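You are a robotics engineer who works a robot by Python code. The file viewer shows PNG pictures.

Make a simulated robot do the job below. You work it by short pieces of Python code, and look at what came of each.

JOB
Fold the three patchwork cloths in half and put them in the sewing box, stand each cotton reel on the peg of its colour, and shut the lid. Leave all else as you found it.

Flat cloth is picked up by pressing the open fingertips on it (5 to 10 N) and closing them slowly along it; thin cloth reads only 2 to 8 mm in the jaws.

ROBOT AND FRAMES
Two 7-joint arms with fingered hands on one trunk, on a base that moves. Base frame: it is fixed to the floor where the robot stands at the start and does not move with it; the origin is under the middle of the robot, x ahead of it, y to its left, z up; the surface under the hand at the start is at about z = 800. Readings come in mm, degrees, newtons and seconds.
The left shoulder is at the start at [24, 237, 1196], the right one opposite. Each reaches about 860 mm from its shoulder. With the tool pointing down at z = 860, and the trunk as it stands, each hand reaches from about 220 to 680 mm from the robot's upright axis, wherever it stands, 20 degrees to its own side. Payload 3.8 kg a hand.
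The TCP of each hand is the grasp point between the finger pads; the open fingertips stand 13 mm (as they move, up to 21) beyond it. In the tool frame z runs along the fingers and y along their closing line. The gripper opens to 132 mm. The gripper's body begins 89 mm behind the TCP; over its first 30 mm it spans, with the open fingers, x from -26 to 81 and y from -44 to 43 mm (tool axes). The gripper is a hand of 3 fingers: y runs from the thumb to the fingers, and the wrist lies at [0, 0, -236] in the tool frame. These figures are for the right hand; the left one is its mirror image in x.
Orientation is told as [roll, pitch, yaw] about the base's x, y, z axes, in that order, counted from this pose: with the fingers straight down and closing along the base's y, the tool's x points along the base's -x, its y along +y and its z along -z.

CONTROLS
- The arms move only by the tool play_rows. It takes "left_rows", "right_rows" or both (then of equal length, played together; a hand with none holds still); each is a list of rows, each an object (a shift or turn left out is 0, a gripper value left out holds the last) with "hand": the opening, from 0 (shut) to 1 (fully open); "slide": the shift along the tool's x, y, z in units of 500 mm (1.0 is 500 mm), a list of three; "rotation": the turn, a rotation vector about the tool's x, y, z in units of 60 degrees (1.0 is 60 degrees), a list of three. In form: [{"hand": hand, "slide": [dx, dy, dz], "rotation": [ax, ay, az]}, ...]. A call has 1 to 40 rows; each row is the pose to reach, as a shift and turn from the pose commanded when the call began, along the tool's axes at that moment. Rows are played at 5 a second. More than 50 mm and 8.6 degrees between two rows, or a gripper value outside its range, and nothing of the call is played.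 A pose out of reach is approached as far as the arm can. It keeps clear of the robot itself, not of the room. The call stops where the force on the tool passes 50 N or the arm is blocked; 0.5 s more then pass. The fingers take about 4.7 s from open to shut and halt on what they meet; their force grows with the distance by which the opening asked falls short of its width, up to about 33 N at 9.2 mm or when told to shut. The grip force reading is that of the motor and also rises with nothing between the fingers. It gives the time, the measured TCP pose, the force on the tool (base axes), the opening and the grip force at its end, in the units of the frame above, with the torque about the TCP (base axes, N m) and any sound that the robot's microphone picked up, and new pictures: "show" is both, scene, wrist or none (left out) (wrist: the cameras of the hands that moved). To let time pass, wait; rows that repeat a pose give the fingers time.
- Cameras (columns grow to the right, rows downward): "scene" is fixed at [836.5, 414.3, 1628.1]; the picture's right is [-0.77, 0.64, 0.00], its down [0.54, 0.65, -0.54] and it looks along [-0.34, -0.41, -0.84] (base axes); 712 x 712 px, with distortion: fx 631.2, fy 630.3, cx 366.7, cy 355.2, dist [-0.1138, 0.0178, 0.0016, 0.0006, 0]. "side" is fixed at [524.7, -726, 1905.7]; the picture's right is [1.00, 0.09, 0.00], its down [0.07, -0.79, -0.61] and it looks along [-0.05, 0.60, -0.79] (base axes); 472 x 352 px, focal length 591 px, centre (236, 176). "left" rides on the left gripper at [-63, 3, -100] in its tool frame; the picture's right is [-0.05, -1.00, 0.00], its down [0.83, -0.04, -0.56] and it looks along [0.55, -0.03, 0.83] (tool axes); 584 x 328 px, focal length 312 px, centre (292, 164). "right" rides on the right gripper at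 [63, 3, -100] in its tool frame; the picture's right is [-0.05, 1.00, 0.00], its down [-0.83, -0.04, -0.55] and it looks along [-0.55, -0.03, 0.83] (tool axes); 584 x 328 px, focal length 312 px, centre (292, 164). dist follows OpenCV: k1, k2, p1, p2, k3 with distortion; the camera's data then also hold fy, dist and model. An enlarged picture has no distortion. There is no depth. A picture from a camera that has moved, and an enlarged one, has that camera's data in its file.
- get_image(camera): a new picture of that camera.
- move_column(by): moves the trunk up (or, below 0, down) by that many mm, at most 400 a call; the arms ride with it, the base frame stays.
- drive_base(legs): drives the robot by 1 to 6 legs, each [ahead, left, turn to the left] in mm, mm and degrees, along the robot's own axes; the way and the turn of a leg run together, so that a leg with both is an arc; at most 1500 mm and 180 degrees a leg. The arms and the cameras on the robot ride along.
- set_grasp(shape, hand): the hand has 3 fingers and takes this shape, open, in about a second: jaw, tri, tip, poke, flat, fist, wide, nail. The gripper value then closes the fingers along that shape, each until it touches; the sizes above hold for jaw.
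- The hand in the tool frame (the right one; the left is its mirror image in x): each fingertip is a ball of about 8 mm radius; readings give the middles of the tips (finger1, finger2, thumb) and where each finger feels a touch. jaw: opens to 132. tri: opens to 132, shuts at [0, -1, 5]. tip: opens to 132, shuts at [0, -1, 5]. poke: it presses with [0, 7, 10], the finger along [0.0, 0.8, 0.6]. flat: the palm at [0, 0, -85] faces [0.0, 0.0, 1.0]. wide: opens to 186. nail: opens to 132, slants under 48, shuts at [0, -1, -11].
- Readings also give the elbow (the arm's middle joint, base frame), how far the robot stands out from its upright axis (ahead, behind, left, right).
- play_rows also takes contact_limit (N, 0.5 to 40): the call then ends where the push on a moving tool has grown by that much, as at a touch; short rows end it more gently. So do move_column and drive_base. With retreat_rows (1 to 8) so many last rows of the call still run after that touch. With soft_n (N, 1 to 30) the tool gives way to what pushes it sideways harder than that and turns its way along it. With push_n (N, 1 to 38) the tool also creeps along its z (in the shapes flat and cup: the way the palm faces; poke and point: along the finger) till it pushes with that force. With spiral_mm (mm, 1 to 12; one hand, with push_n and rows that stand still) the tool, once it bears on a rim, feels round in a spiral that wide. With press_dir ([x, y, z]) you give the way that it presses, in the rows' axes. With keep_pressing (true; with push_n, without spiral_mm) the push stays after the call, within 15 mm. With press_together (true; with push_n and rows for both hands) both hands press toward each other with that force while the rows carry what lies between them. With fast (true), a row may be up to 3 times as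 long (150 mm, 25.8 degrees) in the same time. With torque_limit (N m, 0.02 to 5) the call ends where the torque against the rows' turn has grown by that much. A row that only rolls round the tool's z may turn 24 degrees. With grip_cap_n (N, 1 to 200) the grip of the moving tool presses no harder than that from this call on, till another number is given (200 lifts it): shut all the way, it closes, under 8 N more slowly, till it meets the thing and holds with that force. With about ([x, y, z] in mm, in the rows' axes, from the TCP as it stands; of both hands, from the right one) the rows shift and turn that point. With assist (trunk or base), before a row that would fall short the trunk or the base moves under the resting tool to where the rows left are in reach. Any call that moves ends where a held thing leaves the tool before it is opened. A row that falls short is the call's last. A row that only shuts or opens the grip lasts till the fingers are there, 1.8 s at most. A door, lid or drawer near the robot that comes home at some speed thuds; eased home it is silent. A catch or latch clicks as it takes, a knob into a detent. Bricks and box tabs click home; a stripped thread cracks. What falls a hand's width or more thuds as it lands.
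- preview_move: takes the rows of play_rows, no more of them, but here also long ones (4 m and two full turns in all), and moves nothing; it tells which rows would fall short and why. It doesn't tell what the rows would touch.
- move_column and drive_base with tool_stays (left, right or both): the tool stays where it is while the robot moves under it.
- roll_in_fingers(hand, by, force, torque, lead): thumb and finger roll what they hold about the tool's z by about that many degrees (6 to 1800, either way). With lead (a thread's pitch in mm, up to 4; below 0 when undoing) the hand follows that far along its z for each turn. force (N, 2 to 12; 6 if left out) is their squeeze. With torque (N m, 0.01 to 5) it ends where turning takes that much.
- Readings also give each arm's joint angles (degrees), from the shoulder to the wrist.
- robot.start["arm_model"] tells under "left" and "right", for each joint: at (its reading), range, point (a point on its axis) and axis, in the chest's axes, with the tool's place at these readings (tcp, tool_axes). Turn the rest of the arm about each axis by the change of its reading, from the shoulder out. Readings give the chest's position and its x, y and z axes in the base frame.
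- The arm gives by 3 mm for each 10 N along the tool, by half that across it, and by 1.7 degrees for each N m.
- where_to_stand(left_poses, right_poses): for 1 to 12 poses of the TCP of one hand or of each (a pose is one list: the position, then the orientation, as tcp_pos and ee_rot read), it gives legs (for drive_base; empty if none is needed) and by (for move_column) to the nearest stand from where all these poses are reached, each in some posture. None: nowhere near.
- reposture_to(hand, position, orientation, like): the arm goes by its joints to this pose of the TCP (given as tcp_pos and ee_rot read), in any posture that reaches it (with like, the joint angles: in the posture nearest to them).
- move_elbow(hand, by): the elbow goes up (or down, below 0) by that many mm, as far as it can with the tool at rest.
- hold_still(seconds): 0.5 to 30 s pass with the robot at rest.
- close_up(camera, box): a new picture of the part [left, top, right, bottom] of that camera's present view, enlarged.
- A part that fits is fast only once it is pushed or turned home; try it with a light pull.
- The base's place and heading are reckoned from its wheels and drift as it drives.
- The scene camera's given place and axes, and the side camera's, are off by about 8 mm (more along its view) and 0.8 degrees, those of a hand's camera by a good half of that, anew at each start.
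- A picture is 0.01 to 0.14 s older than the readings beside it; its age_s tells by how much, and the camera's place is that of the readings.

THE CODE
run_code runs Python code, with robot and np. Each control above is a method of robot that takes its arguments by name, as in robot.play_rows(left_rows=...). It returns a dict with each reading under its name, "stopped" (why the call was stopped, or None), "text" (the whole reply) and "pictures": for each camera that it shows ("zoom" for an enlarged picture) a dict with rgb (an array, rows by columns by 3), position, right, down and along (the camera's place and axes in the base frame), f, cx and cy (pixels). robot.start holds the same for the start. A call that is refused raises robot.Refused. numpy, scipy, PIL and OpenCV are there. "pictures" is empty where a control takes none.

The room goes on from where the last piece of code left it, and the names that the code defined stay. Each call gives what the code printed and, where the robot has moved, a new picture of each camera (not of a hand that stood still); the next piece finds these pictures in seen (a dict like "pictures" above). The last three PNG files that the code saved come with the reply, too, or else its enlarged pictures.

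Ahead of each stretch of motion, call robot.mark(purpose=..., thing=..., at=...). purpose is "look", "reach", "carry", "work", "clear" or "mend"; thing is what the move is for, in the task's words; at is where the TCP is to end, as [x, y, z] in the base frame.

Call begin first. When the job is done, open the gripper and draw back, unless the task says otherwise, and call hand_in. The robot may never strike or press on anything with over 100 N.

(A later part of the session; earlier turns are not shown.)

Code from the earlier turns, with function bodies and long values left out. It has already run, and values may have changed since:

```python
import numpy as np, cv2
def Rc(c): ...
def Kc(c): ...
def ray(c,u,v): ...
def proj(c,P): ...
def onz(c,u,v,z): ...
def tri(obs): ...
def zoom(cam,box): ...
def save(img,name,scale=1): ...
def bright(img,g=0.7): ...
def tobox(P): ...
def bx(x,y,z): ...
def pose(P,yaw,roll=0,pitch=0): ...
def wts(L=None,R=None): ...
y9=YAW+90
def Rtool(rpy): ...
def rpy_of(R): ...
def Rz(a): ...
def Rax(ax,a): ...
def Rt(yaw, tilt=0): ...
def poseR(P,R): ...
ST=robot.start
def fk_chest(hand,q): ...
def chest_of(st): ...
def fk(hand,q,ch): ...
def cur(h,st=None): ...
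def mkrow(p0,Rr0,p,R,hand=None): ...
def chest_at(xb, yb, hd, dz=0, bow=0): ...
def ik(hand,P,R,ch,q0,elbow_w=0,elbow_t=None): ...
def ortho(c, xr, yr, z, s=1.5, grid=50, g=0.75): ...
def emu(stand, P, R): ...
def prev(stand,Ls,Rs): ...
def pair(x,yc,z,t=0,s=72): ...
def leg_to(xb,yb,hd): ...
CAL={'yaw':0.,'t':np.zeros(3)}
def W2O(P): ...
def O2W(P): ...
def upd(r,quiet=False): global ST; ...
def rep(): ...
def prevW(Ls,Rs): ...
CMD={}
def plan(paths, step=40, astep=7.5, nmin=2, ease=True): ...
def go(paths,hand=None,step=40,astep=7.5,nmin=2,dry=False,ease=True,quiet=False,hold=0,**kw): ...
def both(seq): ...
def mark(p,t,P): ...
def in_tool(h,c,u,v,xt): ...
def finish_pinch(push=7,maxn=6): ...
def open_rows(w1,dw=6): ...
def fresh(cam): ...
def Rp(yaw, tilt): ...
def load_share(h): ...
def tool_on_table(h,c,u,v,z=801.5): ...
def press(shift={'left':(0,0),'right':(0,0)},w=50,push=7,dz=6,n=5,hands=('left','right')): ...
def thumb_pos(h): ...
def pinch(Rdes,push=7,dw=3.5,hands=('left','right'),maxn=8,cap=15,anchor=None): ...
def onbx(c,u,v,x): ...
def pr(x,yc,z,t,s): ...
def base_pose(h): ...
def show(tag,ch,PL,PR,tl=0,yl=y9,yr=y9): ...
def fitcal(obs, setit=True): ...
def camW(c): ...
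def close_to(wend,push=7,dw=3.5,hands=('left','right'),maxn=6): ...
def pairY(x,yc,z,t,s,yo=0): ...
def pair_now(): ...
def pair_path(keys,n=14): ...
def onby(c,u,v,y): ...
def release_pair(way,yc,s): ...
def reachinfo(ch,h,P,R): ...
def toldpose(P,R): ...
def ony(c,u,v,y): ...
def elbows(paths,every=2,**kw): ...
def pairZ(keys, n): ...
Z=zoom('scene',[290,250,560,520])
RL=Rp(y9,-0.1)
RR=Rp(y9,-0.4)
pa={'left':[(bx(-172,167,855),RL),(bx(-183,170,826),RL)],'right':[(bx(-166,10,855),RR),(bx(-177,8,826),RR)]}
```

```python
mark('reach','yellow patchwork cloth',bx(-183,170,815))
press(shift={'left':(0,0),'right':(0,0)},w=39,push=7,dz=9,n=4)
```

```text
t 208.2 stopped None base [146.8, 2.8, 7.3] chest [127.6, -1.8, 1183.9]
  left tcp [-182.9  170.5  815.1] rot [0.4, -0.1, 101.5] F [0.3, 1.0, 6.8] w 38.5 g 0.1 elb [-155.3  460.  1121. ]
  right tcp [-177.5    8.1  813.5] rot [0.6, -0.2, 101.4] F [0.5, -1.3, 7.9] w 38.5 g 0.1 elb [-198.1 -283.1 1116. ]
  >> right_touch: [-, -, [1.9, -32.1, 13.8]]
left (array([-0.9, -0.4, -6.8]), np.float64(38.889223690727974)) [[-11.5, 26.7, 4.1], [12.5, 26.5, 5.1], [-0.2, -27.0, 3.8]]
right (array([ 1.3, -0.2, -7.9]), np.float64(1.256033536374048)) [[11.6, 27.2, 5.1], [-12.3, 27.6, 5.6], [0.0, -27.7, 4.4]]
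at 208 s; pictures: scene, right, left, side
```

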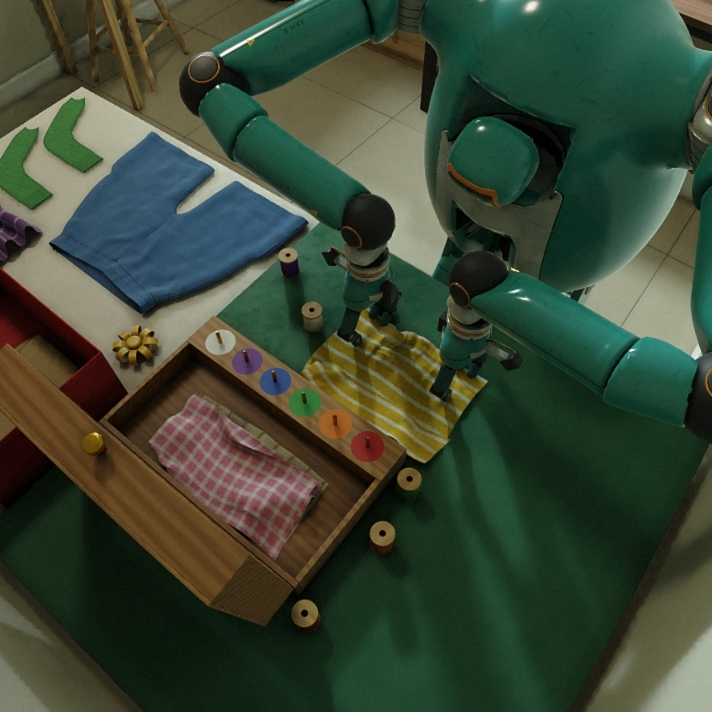

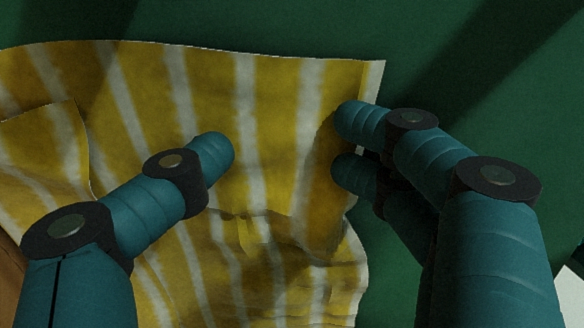

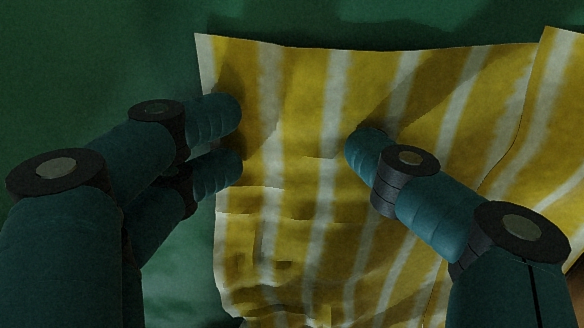

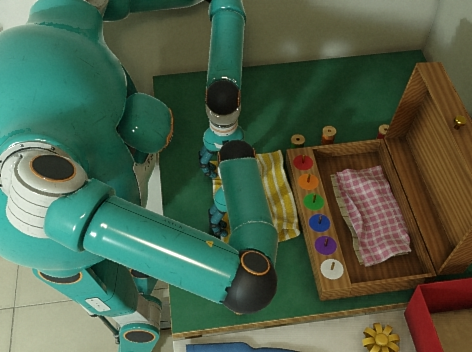

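```python
def pinch2(Rdes,frac=0.35,push=7,dw=3.5,hands=('left','right'),maxn=8,cap=15,wend=0):
    start={h:(cur(h)[0].copy(),ST[h+'_gripper_width']) for h in hands}
    for it in range(maxn):
        w={h:ST[h+'_gripper_width'] for h in hands}; wm=max(w.values())
        we=max(wend,8)
        if wend>0 and wm<wend+3: break
        n=max(1,int(np.ceil((wm-we)/dw))); rows={}
        for h in hands:
            p0,Rr0=cur(h); Rd=Rz(CAL['yaw'])@Rdes[h]; l=[]
            ws=list(np.linspace(w[h],min(we,w[h]),n+1)[1:])
            for k,wi in enumerate(ws+([0] if wend==0 else [])):
                p=start[h][0]-Rd@np.array([0,frac*(start[h][1]-max(wi,3)),0]); p[2]=p0[2]+(-0.5 if it>0 else 0)
                l.append(mkrow(p0,Rr0,p,Rd,(wi if wi>=12 else 0)/132))
            rows[h+'_rows']=l
        r=upd(robot.play_rows(**rows,push_n=push,grip_cap_n=cap)); CMD.clear()
        for h in hands: print('   ',h,load_share(h),ST[h+'_fingertips'])
        if not r['stopped'] or 'left the tool' not in r['stopped']: break
mark('work','yellow patchwork cloth',bx(-172,170,815))
pinch2({'left':Rp(y9,-0.2),'right':Rp(y9,-0.1)},frac=0.35,push=7.5,wend=20)
```

```text
t 210.1 stopped stopped in row 6 (right hand): the held thing left the tool; the commanded pose is now the measured one base [146.9, 2.8, 7.3] chest [127.5, -1.6, 1183.9]
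  left tcp [-175.6  170.5  815.1] rot [0.1, -0.1, 101.1] F [1.5, 0.7, 6.7] w 19.6 g 0.0 elb [-154.3  460.  1121.9]
  right tcp [-171.5    8.5  813. ] rot [0.2, 0.0, 101.4] F [0.7, -0.5, 6.4] w 19.4 g 0.0 elb [-197.1 -281.4 1117. ]
  >> left_touch: [-, -, [3.6, -22.1, 14.6]]
    left (array([-0.4, -1.6, -6.7]), np.float64(16.86842470930402)) [[-12.2, 17.2, 4.8], [12.5, 17.2, 5.5], [-0.8, -19.9, 3.9]]
    right (array([ 0.6, -0.6, -6.4]), np.float64(-6.829894422500795)) [[11.9, 15.5, 4.0], [-12.9, 17.1, 5.2], [0.1, -18.4, 3.5]]
at 210 s; pictures: scene, right, left, side
```

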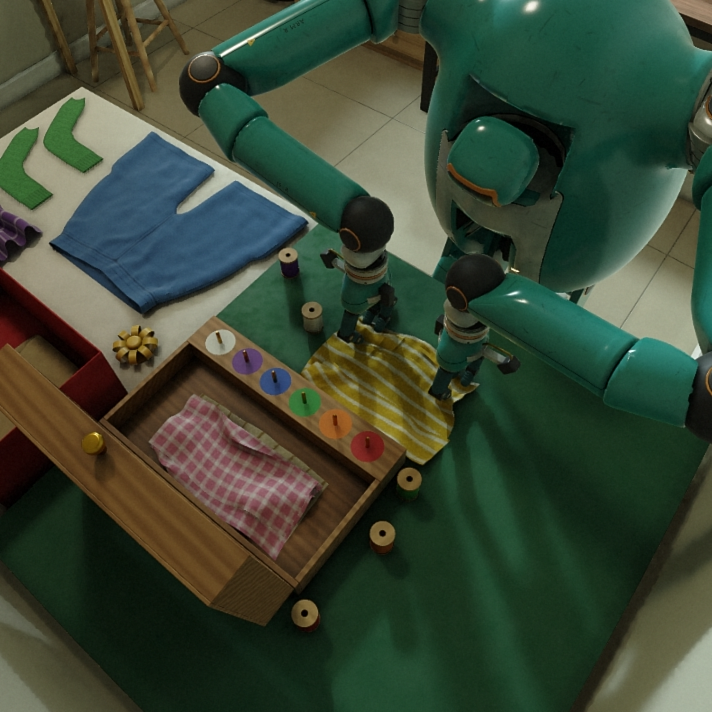

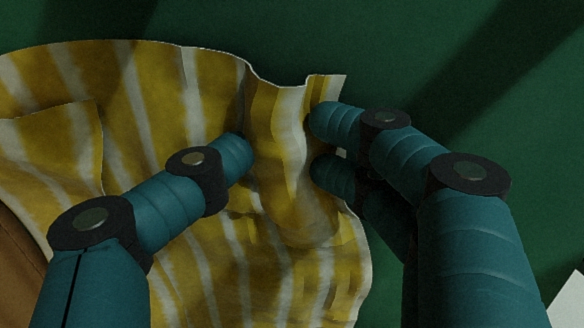

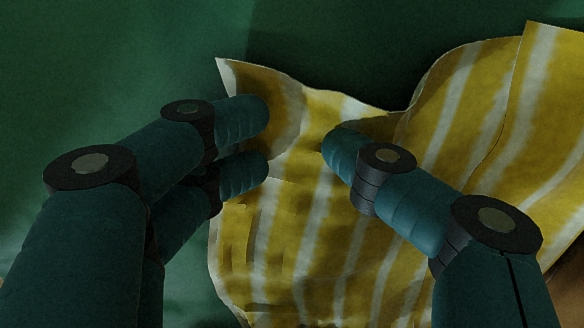

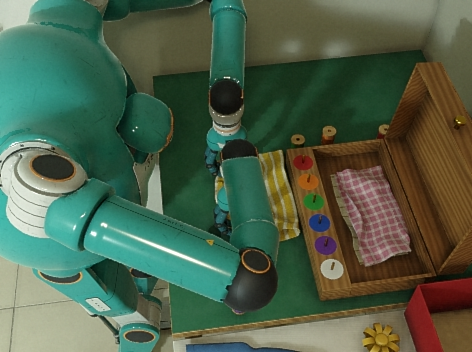

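```python
z=robot.close_up(camera='left',box=[170,30,450,230]); save(bright(z['pictures']['zoom']['rgb']),'zl.png',1)
z=robot.close_up(camera='right',box=[150,30,430,230]); save(bright(z['pictures']['zoom']['rgb']),'zr.png',1)
z=robot.close_up(camera='scene',box=[290,290,500,480]); save(bright(z['pictures']['zoom']['rgb']),'zs.png',1)
```

```text
at 211 s; pictures: zl.png, zr.png, zs.png
```

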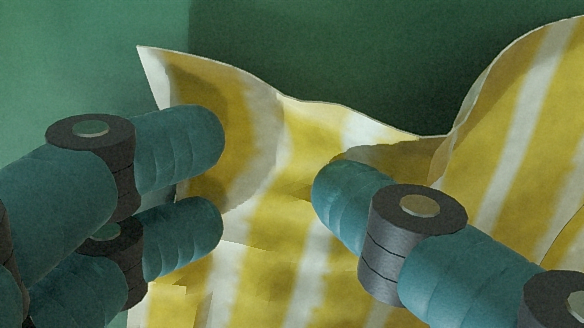

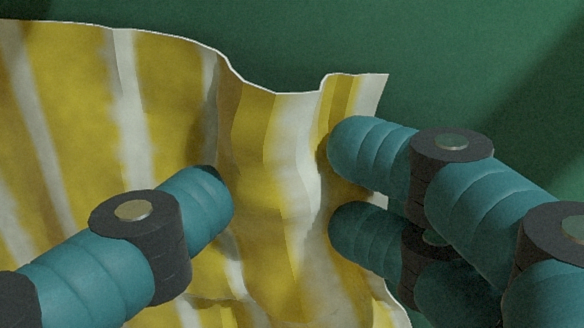

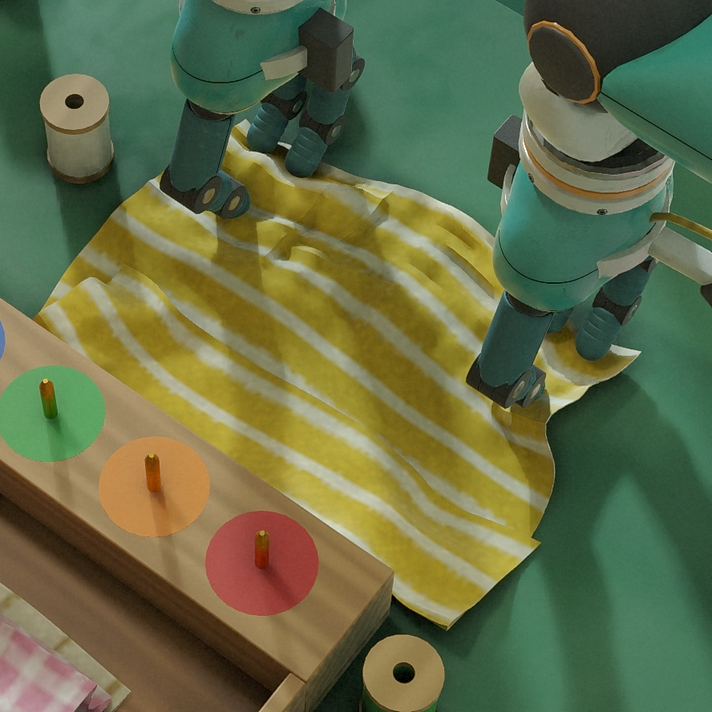

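```python
pinch2({'left':Rp(y9,-0.7),'right':Rp(y9,0.1)},frac=0.3,push=7.5,wend=0)
z=robot.close_up(camera='left',box=[170,30,450,230]); save(bright(z['pictures']['zoom']['rgb']),'zl.png',1)
z=robot.close_up(camera='right',box=[150,30,430,230]); save(bright(z['pictures']['zoom']['rgb']),'zr.png',1)
```

```text
t 211.9 stopped stopped in row 2 (left hand): the held thing left the tool; the commanded pose is now the measured one base [146.8, 2.8, 7.3] chest [127.9, -1.7, 1183.9]
  left tcp [-173.7  170.   814.8] rot [0.7, -0.1, 101.6] F [1.2, 0.4, 3.5] w 13.1 g 0.0 elb [-154.3  460.  1121.9]
  right tcp [-169.3    7.4  812. ] rot [0.1, 0.0, 101.4] F [-0.4, -0.4, 1.6] w 8.1 g 10.8 elb [-197.1 -282.3 1116.9]
    left (array([-0.2, -1.2, -3.5]), np.float64(24.567689909283914)) [[-11.9, 13.4, 5.1], [11.9, 12.1, 5.9], [-0.1, -13.7, 2.9]]
    right (array([ 0.3,  0.5, -1.6]), np.float64(-21.05662880870701)) [[11.8, 7.8, 2.9], [-12.1, 7.9, 3.2], [-0.4, -4.8, 1.3]]
t 213.2 stopped None base [146.8, 2.8, 7.3] chest [126.5, -2.2, 1183.7]
  left tcp [-174.1  169.9  815.5] rot [1.1, 0.0, 101.4] F [-4.2, -0.5, 8.7] w 0.0 g 10.6 elb [-155.3  459.9 1121.9]
  right tcp [-169.2    8.1  811.5] rot [0.2, 0.0, 101.4] F [-3.0, -2.4, 8.7] w 4.1 g 15.0 elb [-197.  -281.5 1116.1]
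    left (array([-0.3,  4.4, -8.6]), np.float64(17.296109577042976)) [[-12.1, 12.7, 5.4], [12.1, 13.6, 5.8], [-0.3, -3.2, 2.9]]
    right (array([ 1.8,  3.4, -8.7]), np.float64(-0.6331708627587991)) [[12.4, 5.3, 2.7], [-11.9, 6.4, 3.4], [-0.4, -4.8, 1.3]]
at 213 s; pictures: scene, right, left, side, zl.png, zr.png
```

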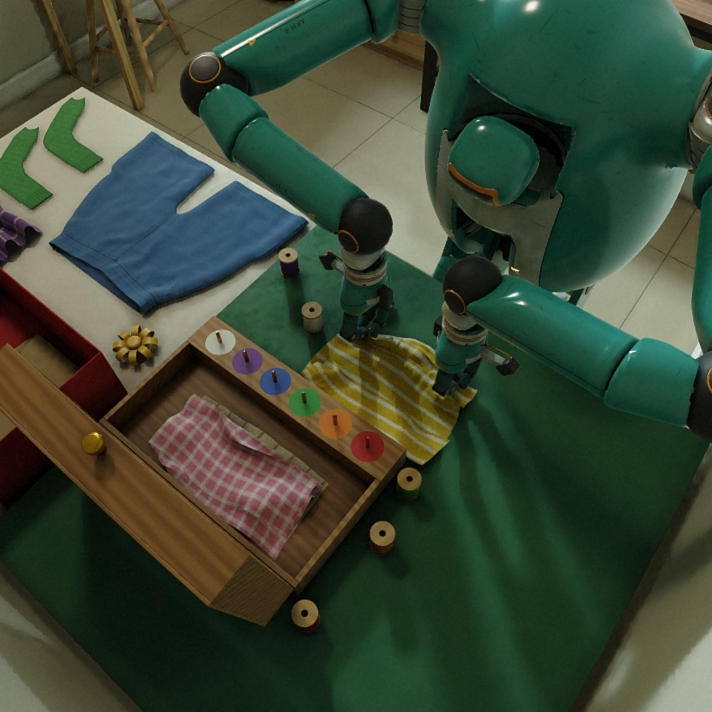

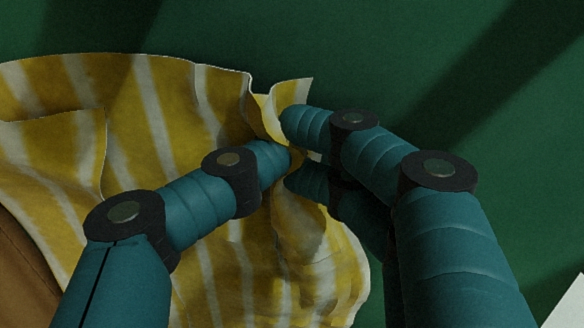

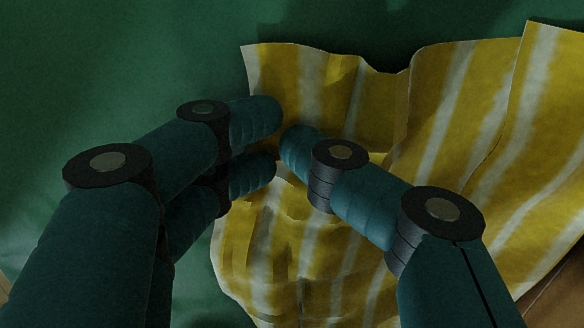

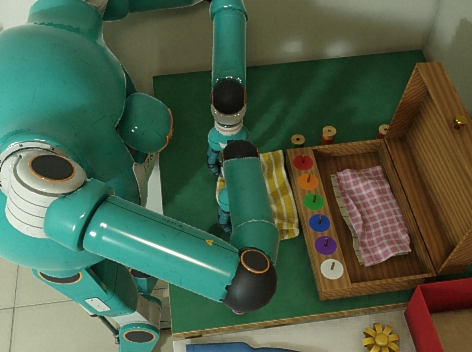

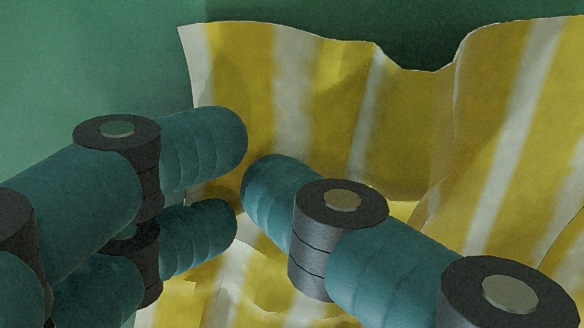

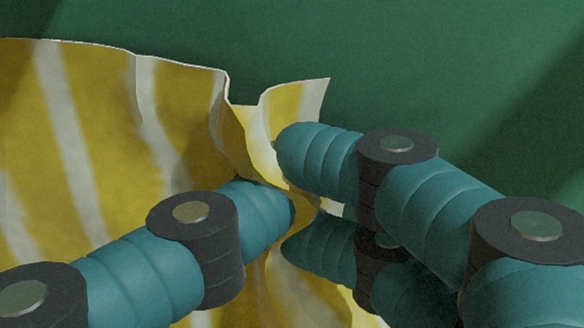

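```python
cl=camW(seen['left'])
for nm,(u,v) in {'corner':(241,44),'edge1':(248,90),'edge2':(222,210),'edge3':(211,250),'stripe2':(307,100),'stripe3':(352,130),'ridge side':(392,72),'side4':(412,55)}.items():
    print(nm, np.round(tobox(onz(cl,u,v,798)),1))
o=ortho(cl,(-240,-60),(100,250),798,5,20,1.0) if False else None
```

```text
corner [-193.4  206.5  798. ]
edge1 [-191.3  189.3  798. ]
edge2 [-205.9  125.5  798. ]
edge3 [-214.2   95.   798. ]
stripe2 [-167.9  186.6  798. ]
stripe3 [-148.   174.5  798. ]
ridge side [-137.   199.7  798. ]
side4 [-131.2  206.3  798. ]
at 213 s; pictures: none, as the robot has not moved
```

```python
mark('mend','yellow patchwork cloth',bx(-180,170,826))
p0,Rr0=cur('left'); Rd=Rz(CAL['yaw'])@Rp(y9,-0.2)
rows=[mkrow(p0,Rr0,W2O(bx(x,170,p0[2])),Rd,0) for x in (-179,-184,-189,-193,-195)]
upd(robot.play_rows(left_rows=rows,push_n=6,grip_cap_n=15)); CMD.clear()
p0,Rr0=cur('left'); Rd=Rz(CAL['yaw'])@Rp(y9,-1.3)
rows=[mkrow(p0,Rr0,W2O(bx(x,170,z)),Rd,w/132) for x,z,w in ((-195,823,0),(-194,829,0),(-188,830,20),(-182,829,39),(-181,827,39))]
upd(robot.play_rows(left_rows=rows)); CMD.clear()
```

```text
t 214.6 stopped None base [146.8, 2.8, 7.3] chest [127.3, -2.0, 1183.8]
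  left tcp [-190.9  170.7  812.9] rot [-0.4, -0.1, 101.5] F [3.8, 0.7, 4.9] w 0.0 g 15.5 elb [-156.5  459.3 1115.9]
  right tcp [-168.3    8.6  811.4] rot [0.3, 0.0, 101.4] F [-2.8, -2.2, 8.7] w 4.1 g 15.6 elb [-196.9 -281.4 1116.9]
t 216.6 stopped None base [146.8, 2.8, 7.3] chest [127.2, -1.9, 1183.8]
  left tcp [-182.5  168.8  824.2] rot [1.4, 0.0, 101.5] F [0.8, 0.0, -0.4] w 39.0 g 0.0 elb [-154.   460.8 1123. ]
  right tcp [-168.2    8.6  811.4] rot [0.2, 0.0, 101.4] F [-2.9, -1.9, 7.7] w 4.2 g 15.1 elb [-196.9 -281.4 1116.9]
at 217 s; pictures: scene, left, side
```

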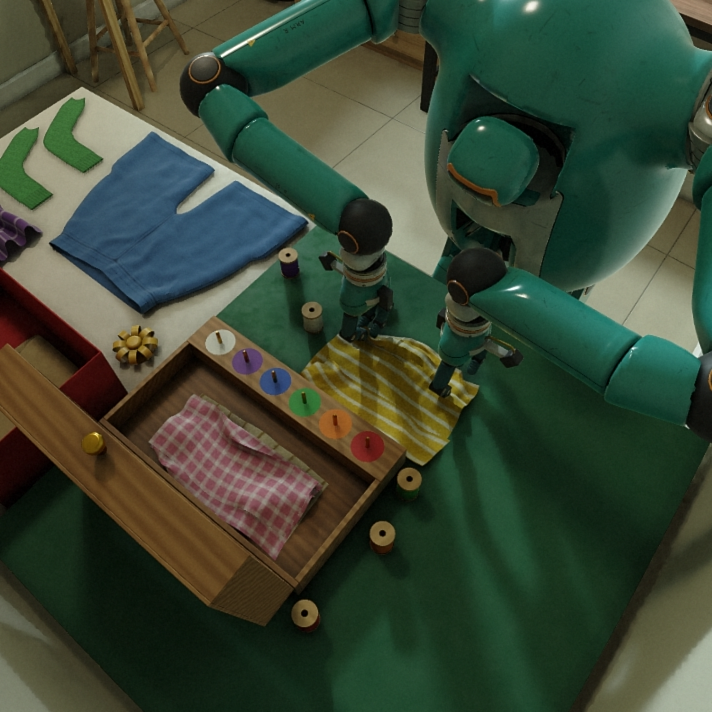

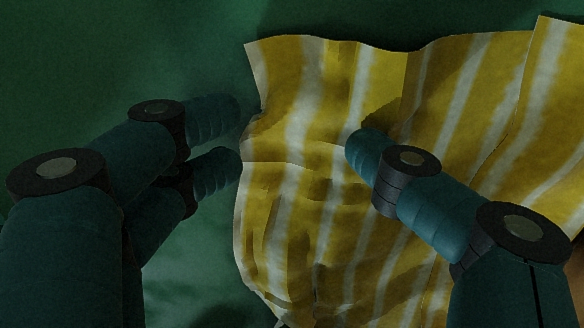

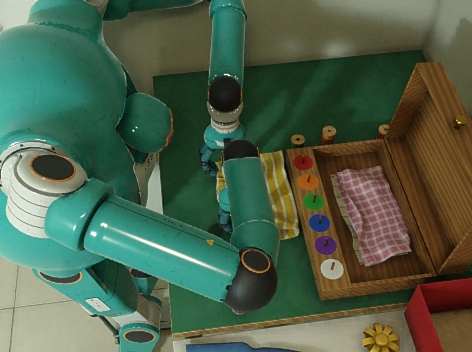

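```python
cl=camW(seen['left'])
o=ortho(cl,(-235,-75),(90,235),798,5,20,0.7); save(o,'ol.png',1)
z=robot.close_up(camera='left',box=[170,20,470,240]); save(bright(z['pictures']['zoom']['rgb']),'zl.png',1.5)
z=robot.close_up(camera='scene',box=[380,320,500,440]); save(bright(z['pictures']['zoom']['rgb']),'zs.png',1)
p,R=cur('left')
for t in ST['left_fingertips']: print(np.round(tobox(O2W(p+R@np.array(t))),1))
```

```text
[-209.9  180.5  820.4]
[-209.2  157.1  820.5]
[-153.9  168.9  819.2]
at 217 s; pictures: ol.png, zl.png, zs.png
```

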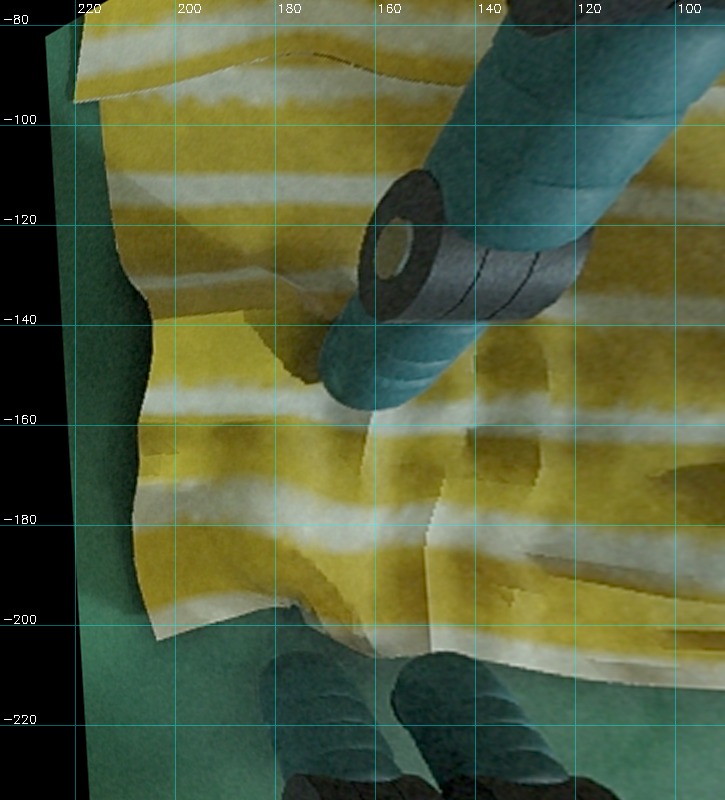

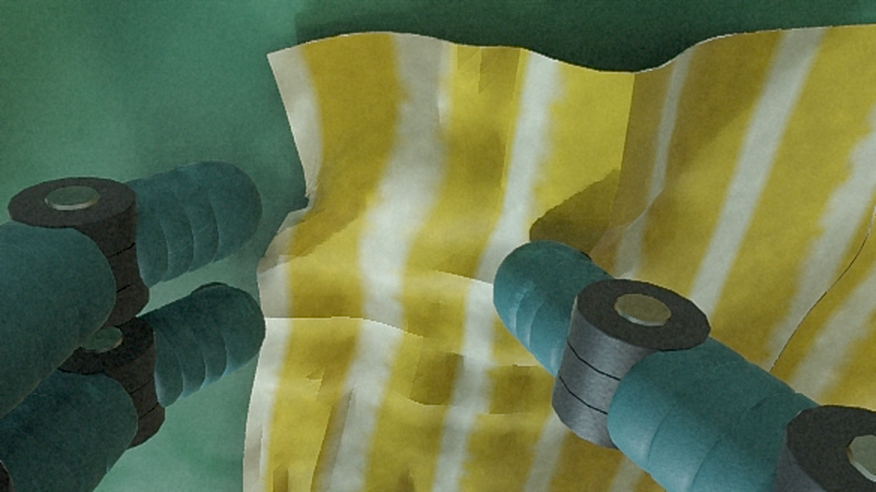

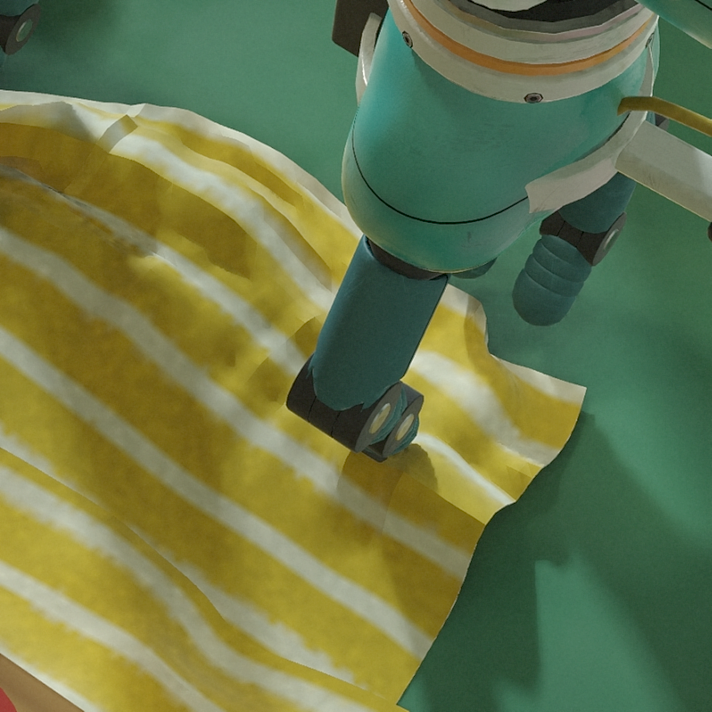

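```python
mark('mend','yellow patchwork cloth',bx(-165,168,815))
p0,Rr0=cur('left'); Rd=Rz(CAL['yaw'])@Rp(y9,-1.5)
rows=[mkrow(p0,Rr0,W2O(bx(x,168,z)),Rd,w/132) for x,z,w in ((-174,828,39),(-166,826,38),(-165,822,38))]
upd(robot.play_rows(left_rows=rows)); CMD.clear()
press(shift={'left':(0,0)},w=38,push=7.5,dz=6,n=3,hands=('left',))
```

```text
t 217.5 stopped None base [146.8, 2.8, 7.3] chest [127.3, -1.9, 1183.8]
  left tcp [-164.8  168.8  821.9] rot [1.4, 0.0, 101.5] F [0.7, 0.0, -0.2] w 38.3 g 0.1 elb [-154.   460.8 1124.8]
  right tcp [-168.2    8.6  811.4] rot [0.2, 0.0, 101.4] F [-2.7, -1.9, 8.1] w 4.2 g 15.0 elb [-196.9 -281.4 1116.9]
t 218.9 stopped None base [146.8, 2.8, 7.3] chest [126.9, -1.9, 1183.7]
  left tcp [-164.9  168.6  815.4] rot [0.9, 0.0, 101.5] F [-0.6, 1.6, 8.3] w 38.2 g 0.0 elb [-155.4  460.1 1119.9]
  right tcp [-168.3    8.6  811.3] rot [0.2, 0.0, 101.4] F [-2.2, -2.3, 8.5] w 4.2 g 15.0 elb [-196.9 -281.4 1115.8]
left (array([-1.7,  0.4, -8.3]), np.float64(-16.24448803425429)) [[-11.7, 27.3, 4.5], [11.7, 26.7, 4.4], [-0.3, -26.6, 4.4]]
at 219 s; pictures: scene, left, side
```

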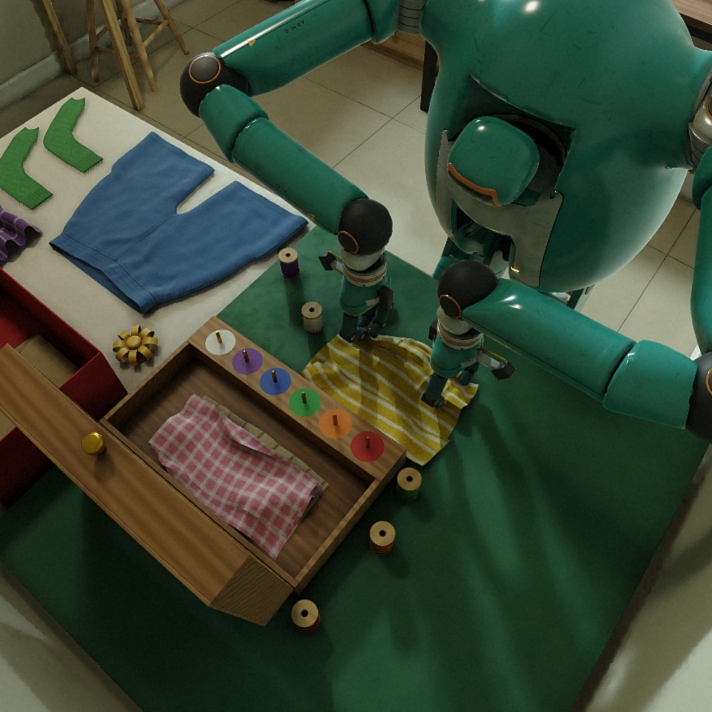

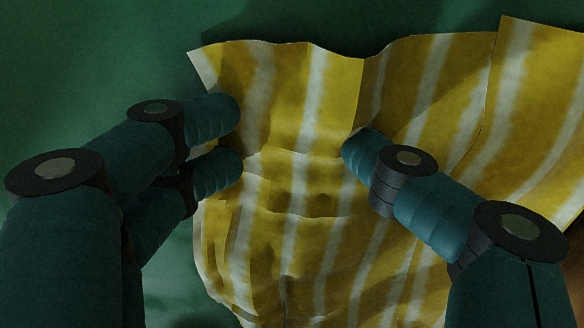

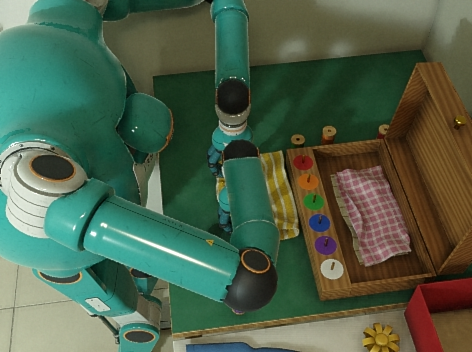

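```python
mark('work','yellow patchwork cloth',bx(-160,168,815))
pinch2({'left':Rp(y9,-1.2)},frac=0.25,push=7.5,wend=19,hands=('left',))
z=robot.close_up(camera='left',box=[170,20,470,240]); save(bright(z['pictures']['zoom']['rgb']),'zl.png',1.5)
```

```text
t 220.3 stopped stopped in row 3 (left hand): the held thing left the tool; the commanded pose is now the measured one base [146.8, 2.8, 7.3] chest [127.0, -2.0, 1183.8]
  left tcp [-165.8  168.5  815.1] rot [1.9, 0.1, 101.0] F [-4.8, -0.1, 8.3] w 30.4 g 0.1 elb [-155.4  460.1 1119.9]
  right tcp [-168.4    8.5  812.4] rot [0.1, 0.0, 101.4] F [-0.4, -0.4, 1.0] w 3.9 g 15.2 elb [-196.9 -281.4 1116.9]
    left (array([-0.8,  5. , -8.1]), np.float64(-12.347932722289617)) [[-12.4, 24.3, 6.6], [11.4, 23.5, 5.9], [0.0, -22.1, 3.3]]
t 222.3 stopped None base [146.8, 2.8, 7.3] chest [127.3, -2.0, 1183.8]
  left tcp [-156.5  168.7  814.2] rot [1.1, 0.0, 101.5] F [0.0, 0.6, 10.9] w 17.2 g 1.9 elb [-155.3  459.3 1119.9]
  right tcp [-168.5    8.6  812.2] rot [0.1, -0.1, 101.4] F [0.1, -0.3, 1.9] w 3.9 g 15.1 elb [-196.9 -281.4 1116.9]
  >> left_touch: [-, -, [2.2, -16.1, 12.6]]
    left (array([ -0.6,   0.1, -10.9]), np.float64(-0.274306884262191)) [[-12.0, 13.2, 4.3], [11.7, 14.4, 4.0], [0.5, -15.1, 2.9]]
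at 222 s; pictures: scene, left, side, zl.png
```

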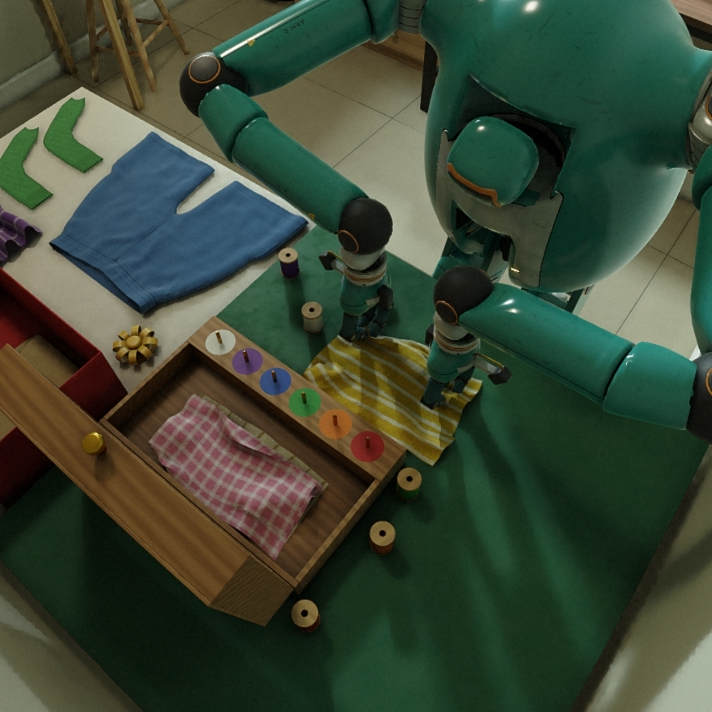

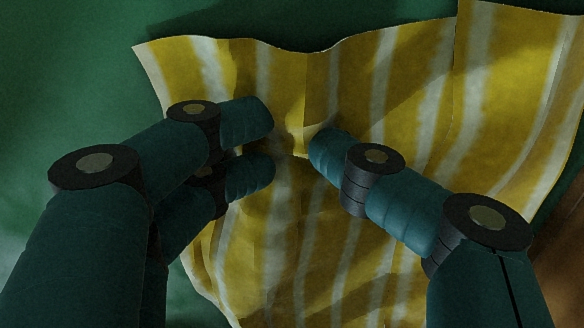

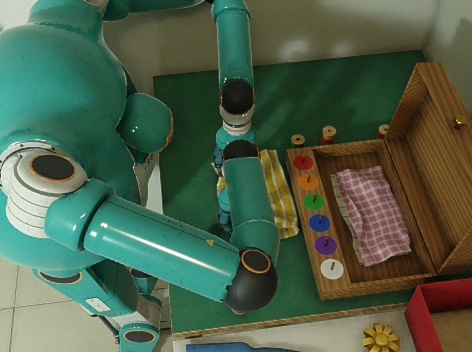

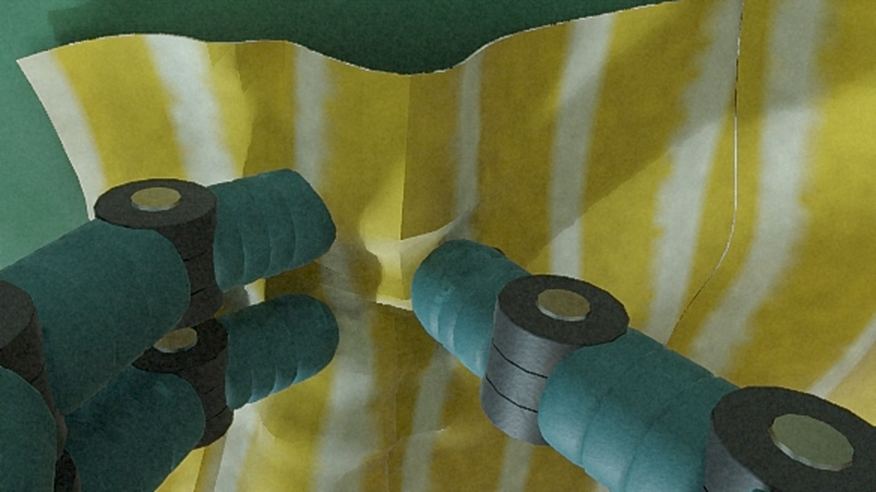

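```python
cl=camW(seen['left'])
for nm,(u,v) in {'corner':(132,46),'edge1':(165,120),'edge2':(185,262),'edge3':(215,308),'ridge':(305,52)}.items():
    print(nm, np.round(tobox(onz(cl,u,v,798)),1))
mark('mend','yellow patchwork cloth',bx(-178,166,825))
p0,Rr0=cur('left'); Rd=Rz(CAL['yaw'])@Rp(y9,-0.7)
rows=[mkrow(p0,Rr0,W2O(bx(x,y,z)),Rd,w/132) for x,y,z,w in ((-156.5,168.5,823,17.2),(-157,168.5,831,17.2),(-168,167,832,30),(-177,166,830,39),(-178,166,827,39))]
upd(robot.play_rows(left_rows=rows)); CMD.clear()
cl=camW(fresh('left'))
o=ortho(cl,(-235,-75),(90,235),798,5,20,0.7); save(o,'ol.png',1)
p,R=cur('left')
for t in ST['left_fingertips']: print(np.round(tobox(O2W(p+R@np.array(t))),1))
```

```text
corner [-215.4  202.6  798. ]
edge1 [-208.5  173.7  798. ]
edge2 [-212.2   84.2  798. ]
edge3 [-198.7   39.6  798. ]
ridge [-153.1  204.3  798. ]
t 223.6 stopped None base [146.8, 2.8, 7.3] chest [127.8, -1.8, 1183.8]
  left tcp [-178.6  166.5  823.8] rot [0.9, -0.1, 101.5] F [0.6, -0.1, -0.5] w 38.9 g 0.1 elb [-154.4  459.  1121.2]
  right tcp [-168.     8.6  812.3] rot [0.1, 0.0, 101.4] F [-0.3, -0.4, 1.4] w 3.9 g 15.2 elb [-196.9 -281.4 1116.9]
[-205.6  178.3  819.6]
[-205.6  154.9  818.5]
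[-150.2  166.5  818.8]
at 224 s; pictures: scene, left, side, ol.png
```

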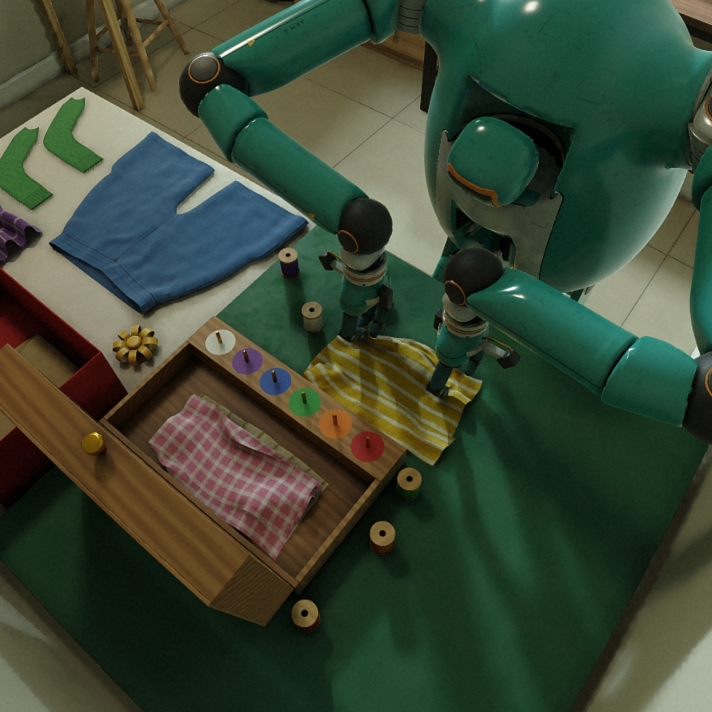

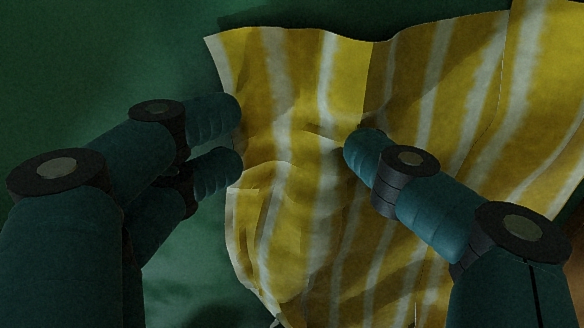

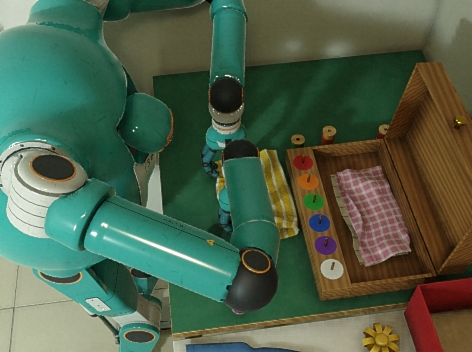

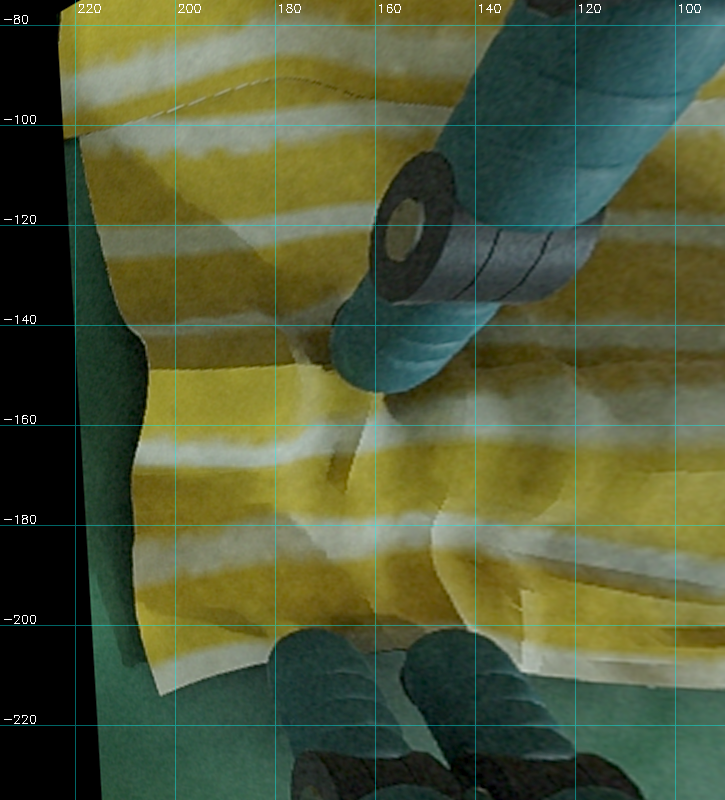

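```python
mark('mend','yellow patchwork cloth',bx(-176,167,815))
p0,Rr0=cur('left'); Rd=Rz(CAL['yaw'])@Rp(y9,-0.8)
rows=[mkrow(p0,Rr0,W2O(bx(x,167,z)),Rd,w/132) for x,z,w in ((-176,824,33),(-175.5,821,33),(-175.5,818,33),(-175.5,817,33),(-175.5,817,33),(-175.5,817,33))]
upd(robot.play_rows(left_rows=rows,push_n=8,grip_cap_n=15)); CMD.clear()
print(load_share('left'),ST['left_fingertips'])
cl=camW(fresh('left'))
o=ortho(cl,(-235,-75),(90,235),798,5,20,0.7); save(o,'ol.png',1)
p,R=cur('left')
for t in ST['left_fingertips']: print(np.round(tobox(O2W(p+R@np.array(t))),1))
```

```text
t 225.3 stopped None base [146.8, 2.8, 7.3] chest [127.5, -1.8, 1183.7]
  left tcp [-175.   166.8  815. ] rot [0.6, 0.0, 101.5] F [-0.7, 2.1, 9.1] w 32.1 g 0.2 elb [-155.6  458.  1115.1]
  right tcp [-168.5    8.7  812.1] rot [0.2, -0.1, 101.4] F [0.1, -0.5, 2.2] w 3.9 g 14.8 elb [-196.9 -281.4 1116.9]
(array([-2.2,  0.4, -9.1]), np.float64(-2.453417294593117)) [[-12.8, 22.7, 4.7], [12.2, 23.1, 5.3], [-0.3, -23.6, 3.4]]
[-197.8  179.6  810.5]
[-198.1  154.6  809.9]
[-151.4  167.1  811.4]
at 225 s; pictures: scene, left, side, ol.png
```

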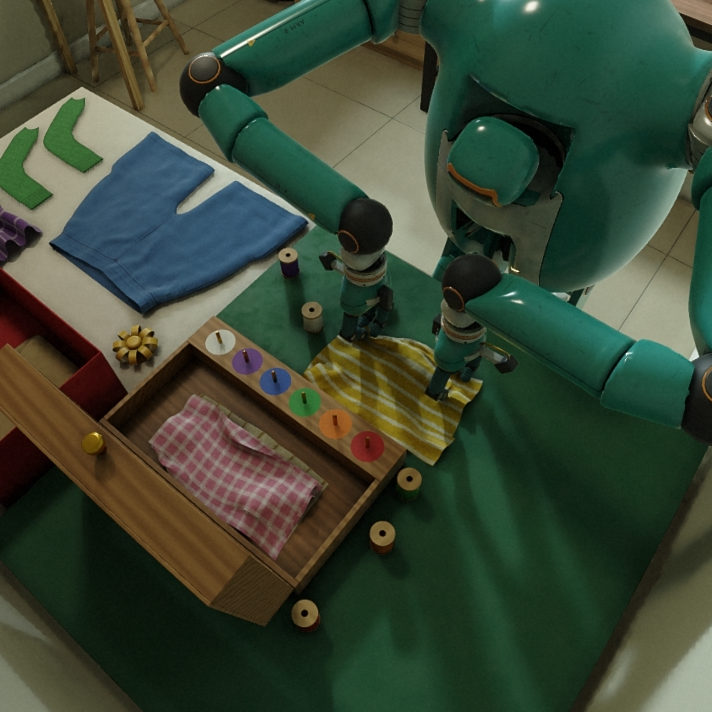

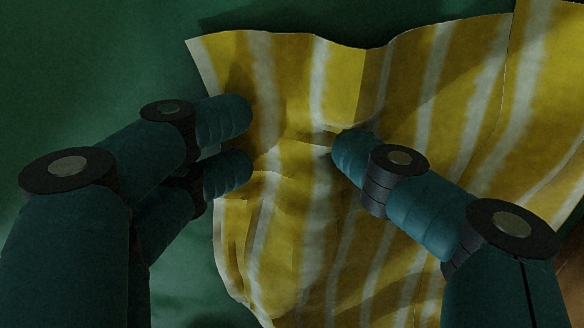

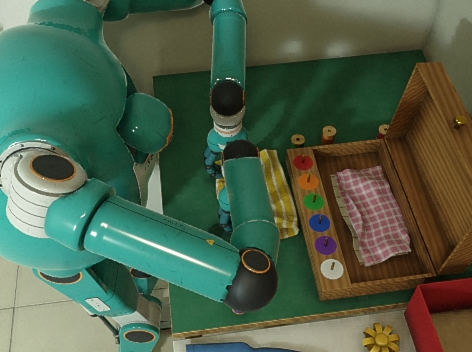

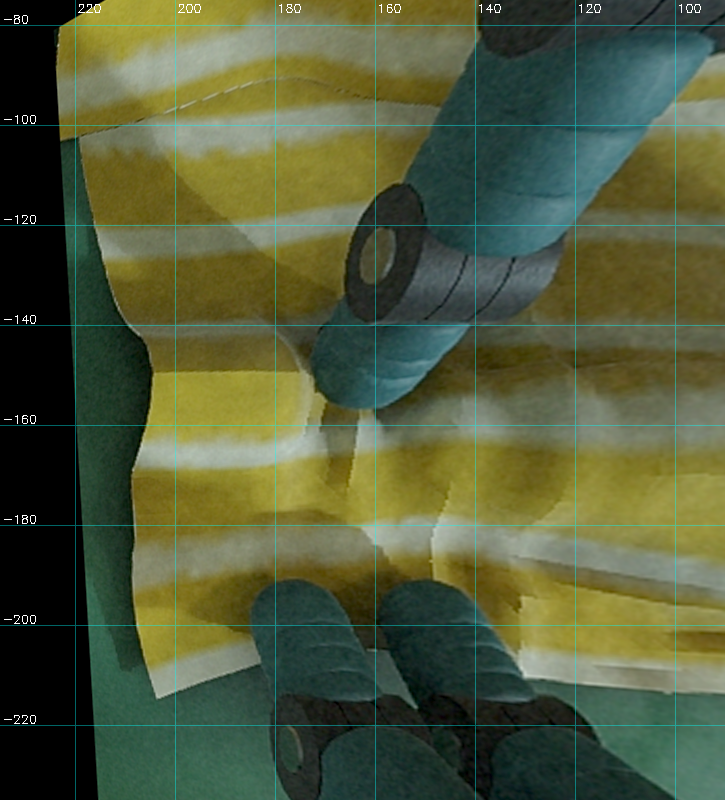

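```python
mark('work','yellow patchwork cloth',bx(-162,167,815))
pinch2({'left':Rp(y9,-0.6)},frac=0.5,push=8,wend=17,hands=('left',))
z=robot.close_up(camera='left',box=[170,20,470,240]); save(bright(z['pictures']['zoom']['rgb']),'zl.png',1.5)
```

```text
t 226.8 stopped None base [146.8, 2.8, 7.3] chest [126.8, -1.9, 1183.9]
  left tcp [-170.5  166.5  812.3] rot [1.0, 0.1, 101.4] F [-3.5, 1.2, 13.6] w 13.6 g 2.0 elb [-155.6  458.  1115.1]
  right tcp [-168.7    8.6  812.2] rot [0.1, 0.0, 101.4] F [0.3, -0.3, 2.1] w 3.9 g 15.0 elb [-196.9 -281.4 1116.9]
  >> left_touch: [-, -, [2.5, -9.2, 11.8]]
    left (array([ -1.8,   3.4, -13.5]), np.float64(9.59645883347416)) [[-11.4, 9.9, 2.9], [12.6, 10.8, 2.7], [-0.3, -8.8, 0.8]]
at 227 s; pictures: scene, left, side, zl.png
```

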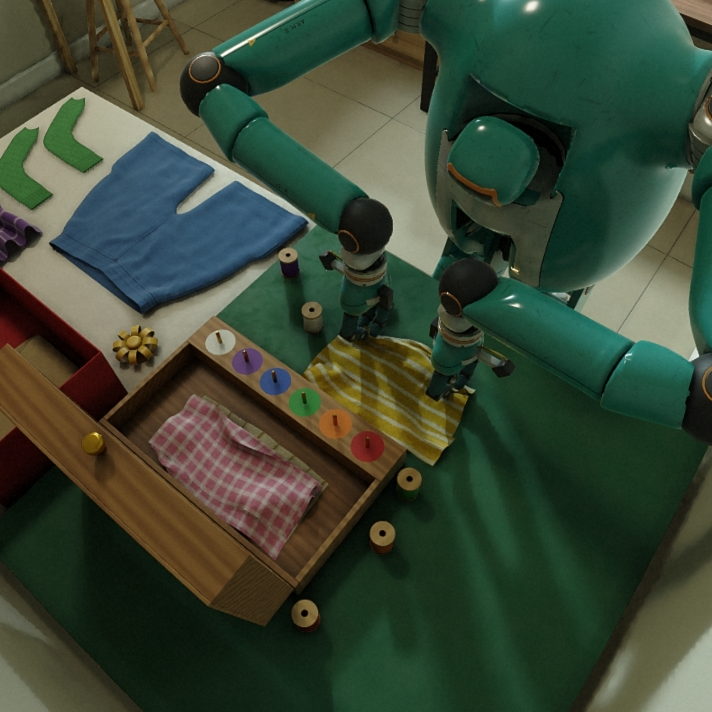

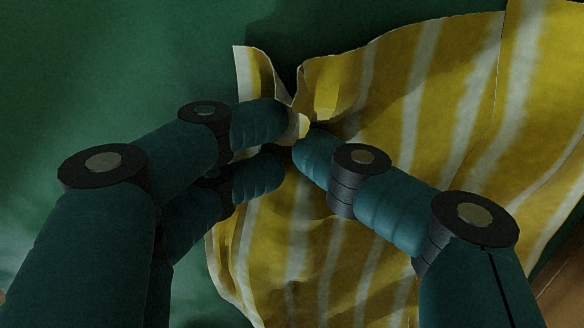

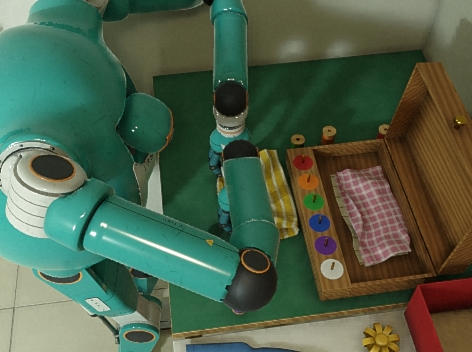

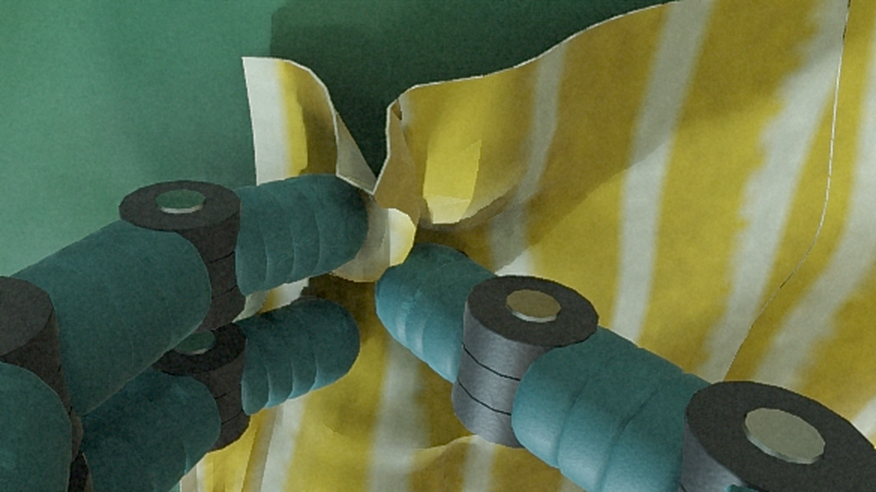

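```python
close_to(0,push=7,hands=('left',))
z=robot.close_up(camera='left',box=[170,20,470,240]); save(bright(z['pictures']['zoom']['rgb']),'zl.png',1.5)
```

```text
t 227.8 stopped None base [146.8, 2.8, 7.3] chest [127.5, -1.9, 1183.7]
  left tcp [-169.5  166.5  813. ] rot [1.0, 0.0, 101.5] F [-2.7, 0.1, 6.8] w 7.5 g 14.6 elb [-155.6  458.  1115.1]
  right tcp [-168.3    8.4  812.5] rot [0.1, 0.0, 101.4] F [-0.2, -0.4, 0.9] w 3.9 g 14.9 elb [-196.9 -281.4 1116.9]
    left (array([-0.6,  2.7, -6.8]), np.float64(20.27124140830232)) [[-12.4, 8.9, 3.1], [11.7, 5.2, 1.4], [0.2, -3.1, 0.1]]
at 228 s; pictures: scene, left, side, zl.png
```

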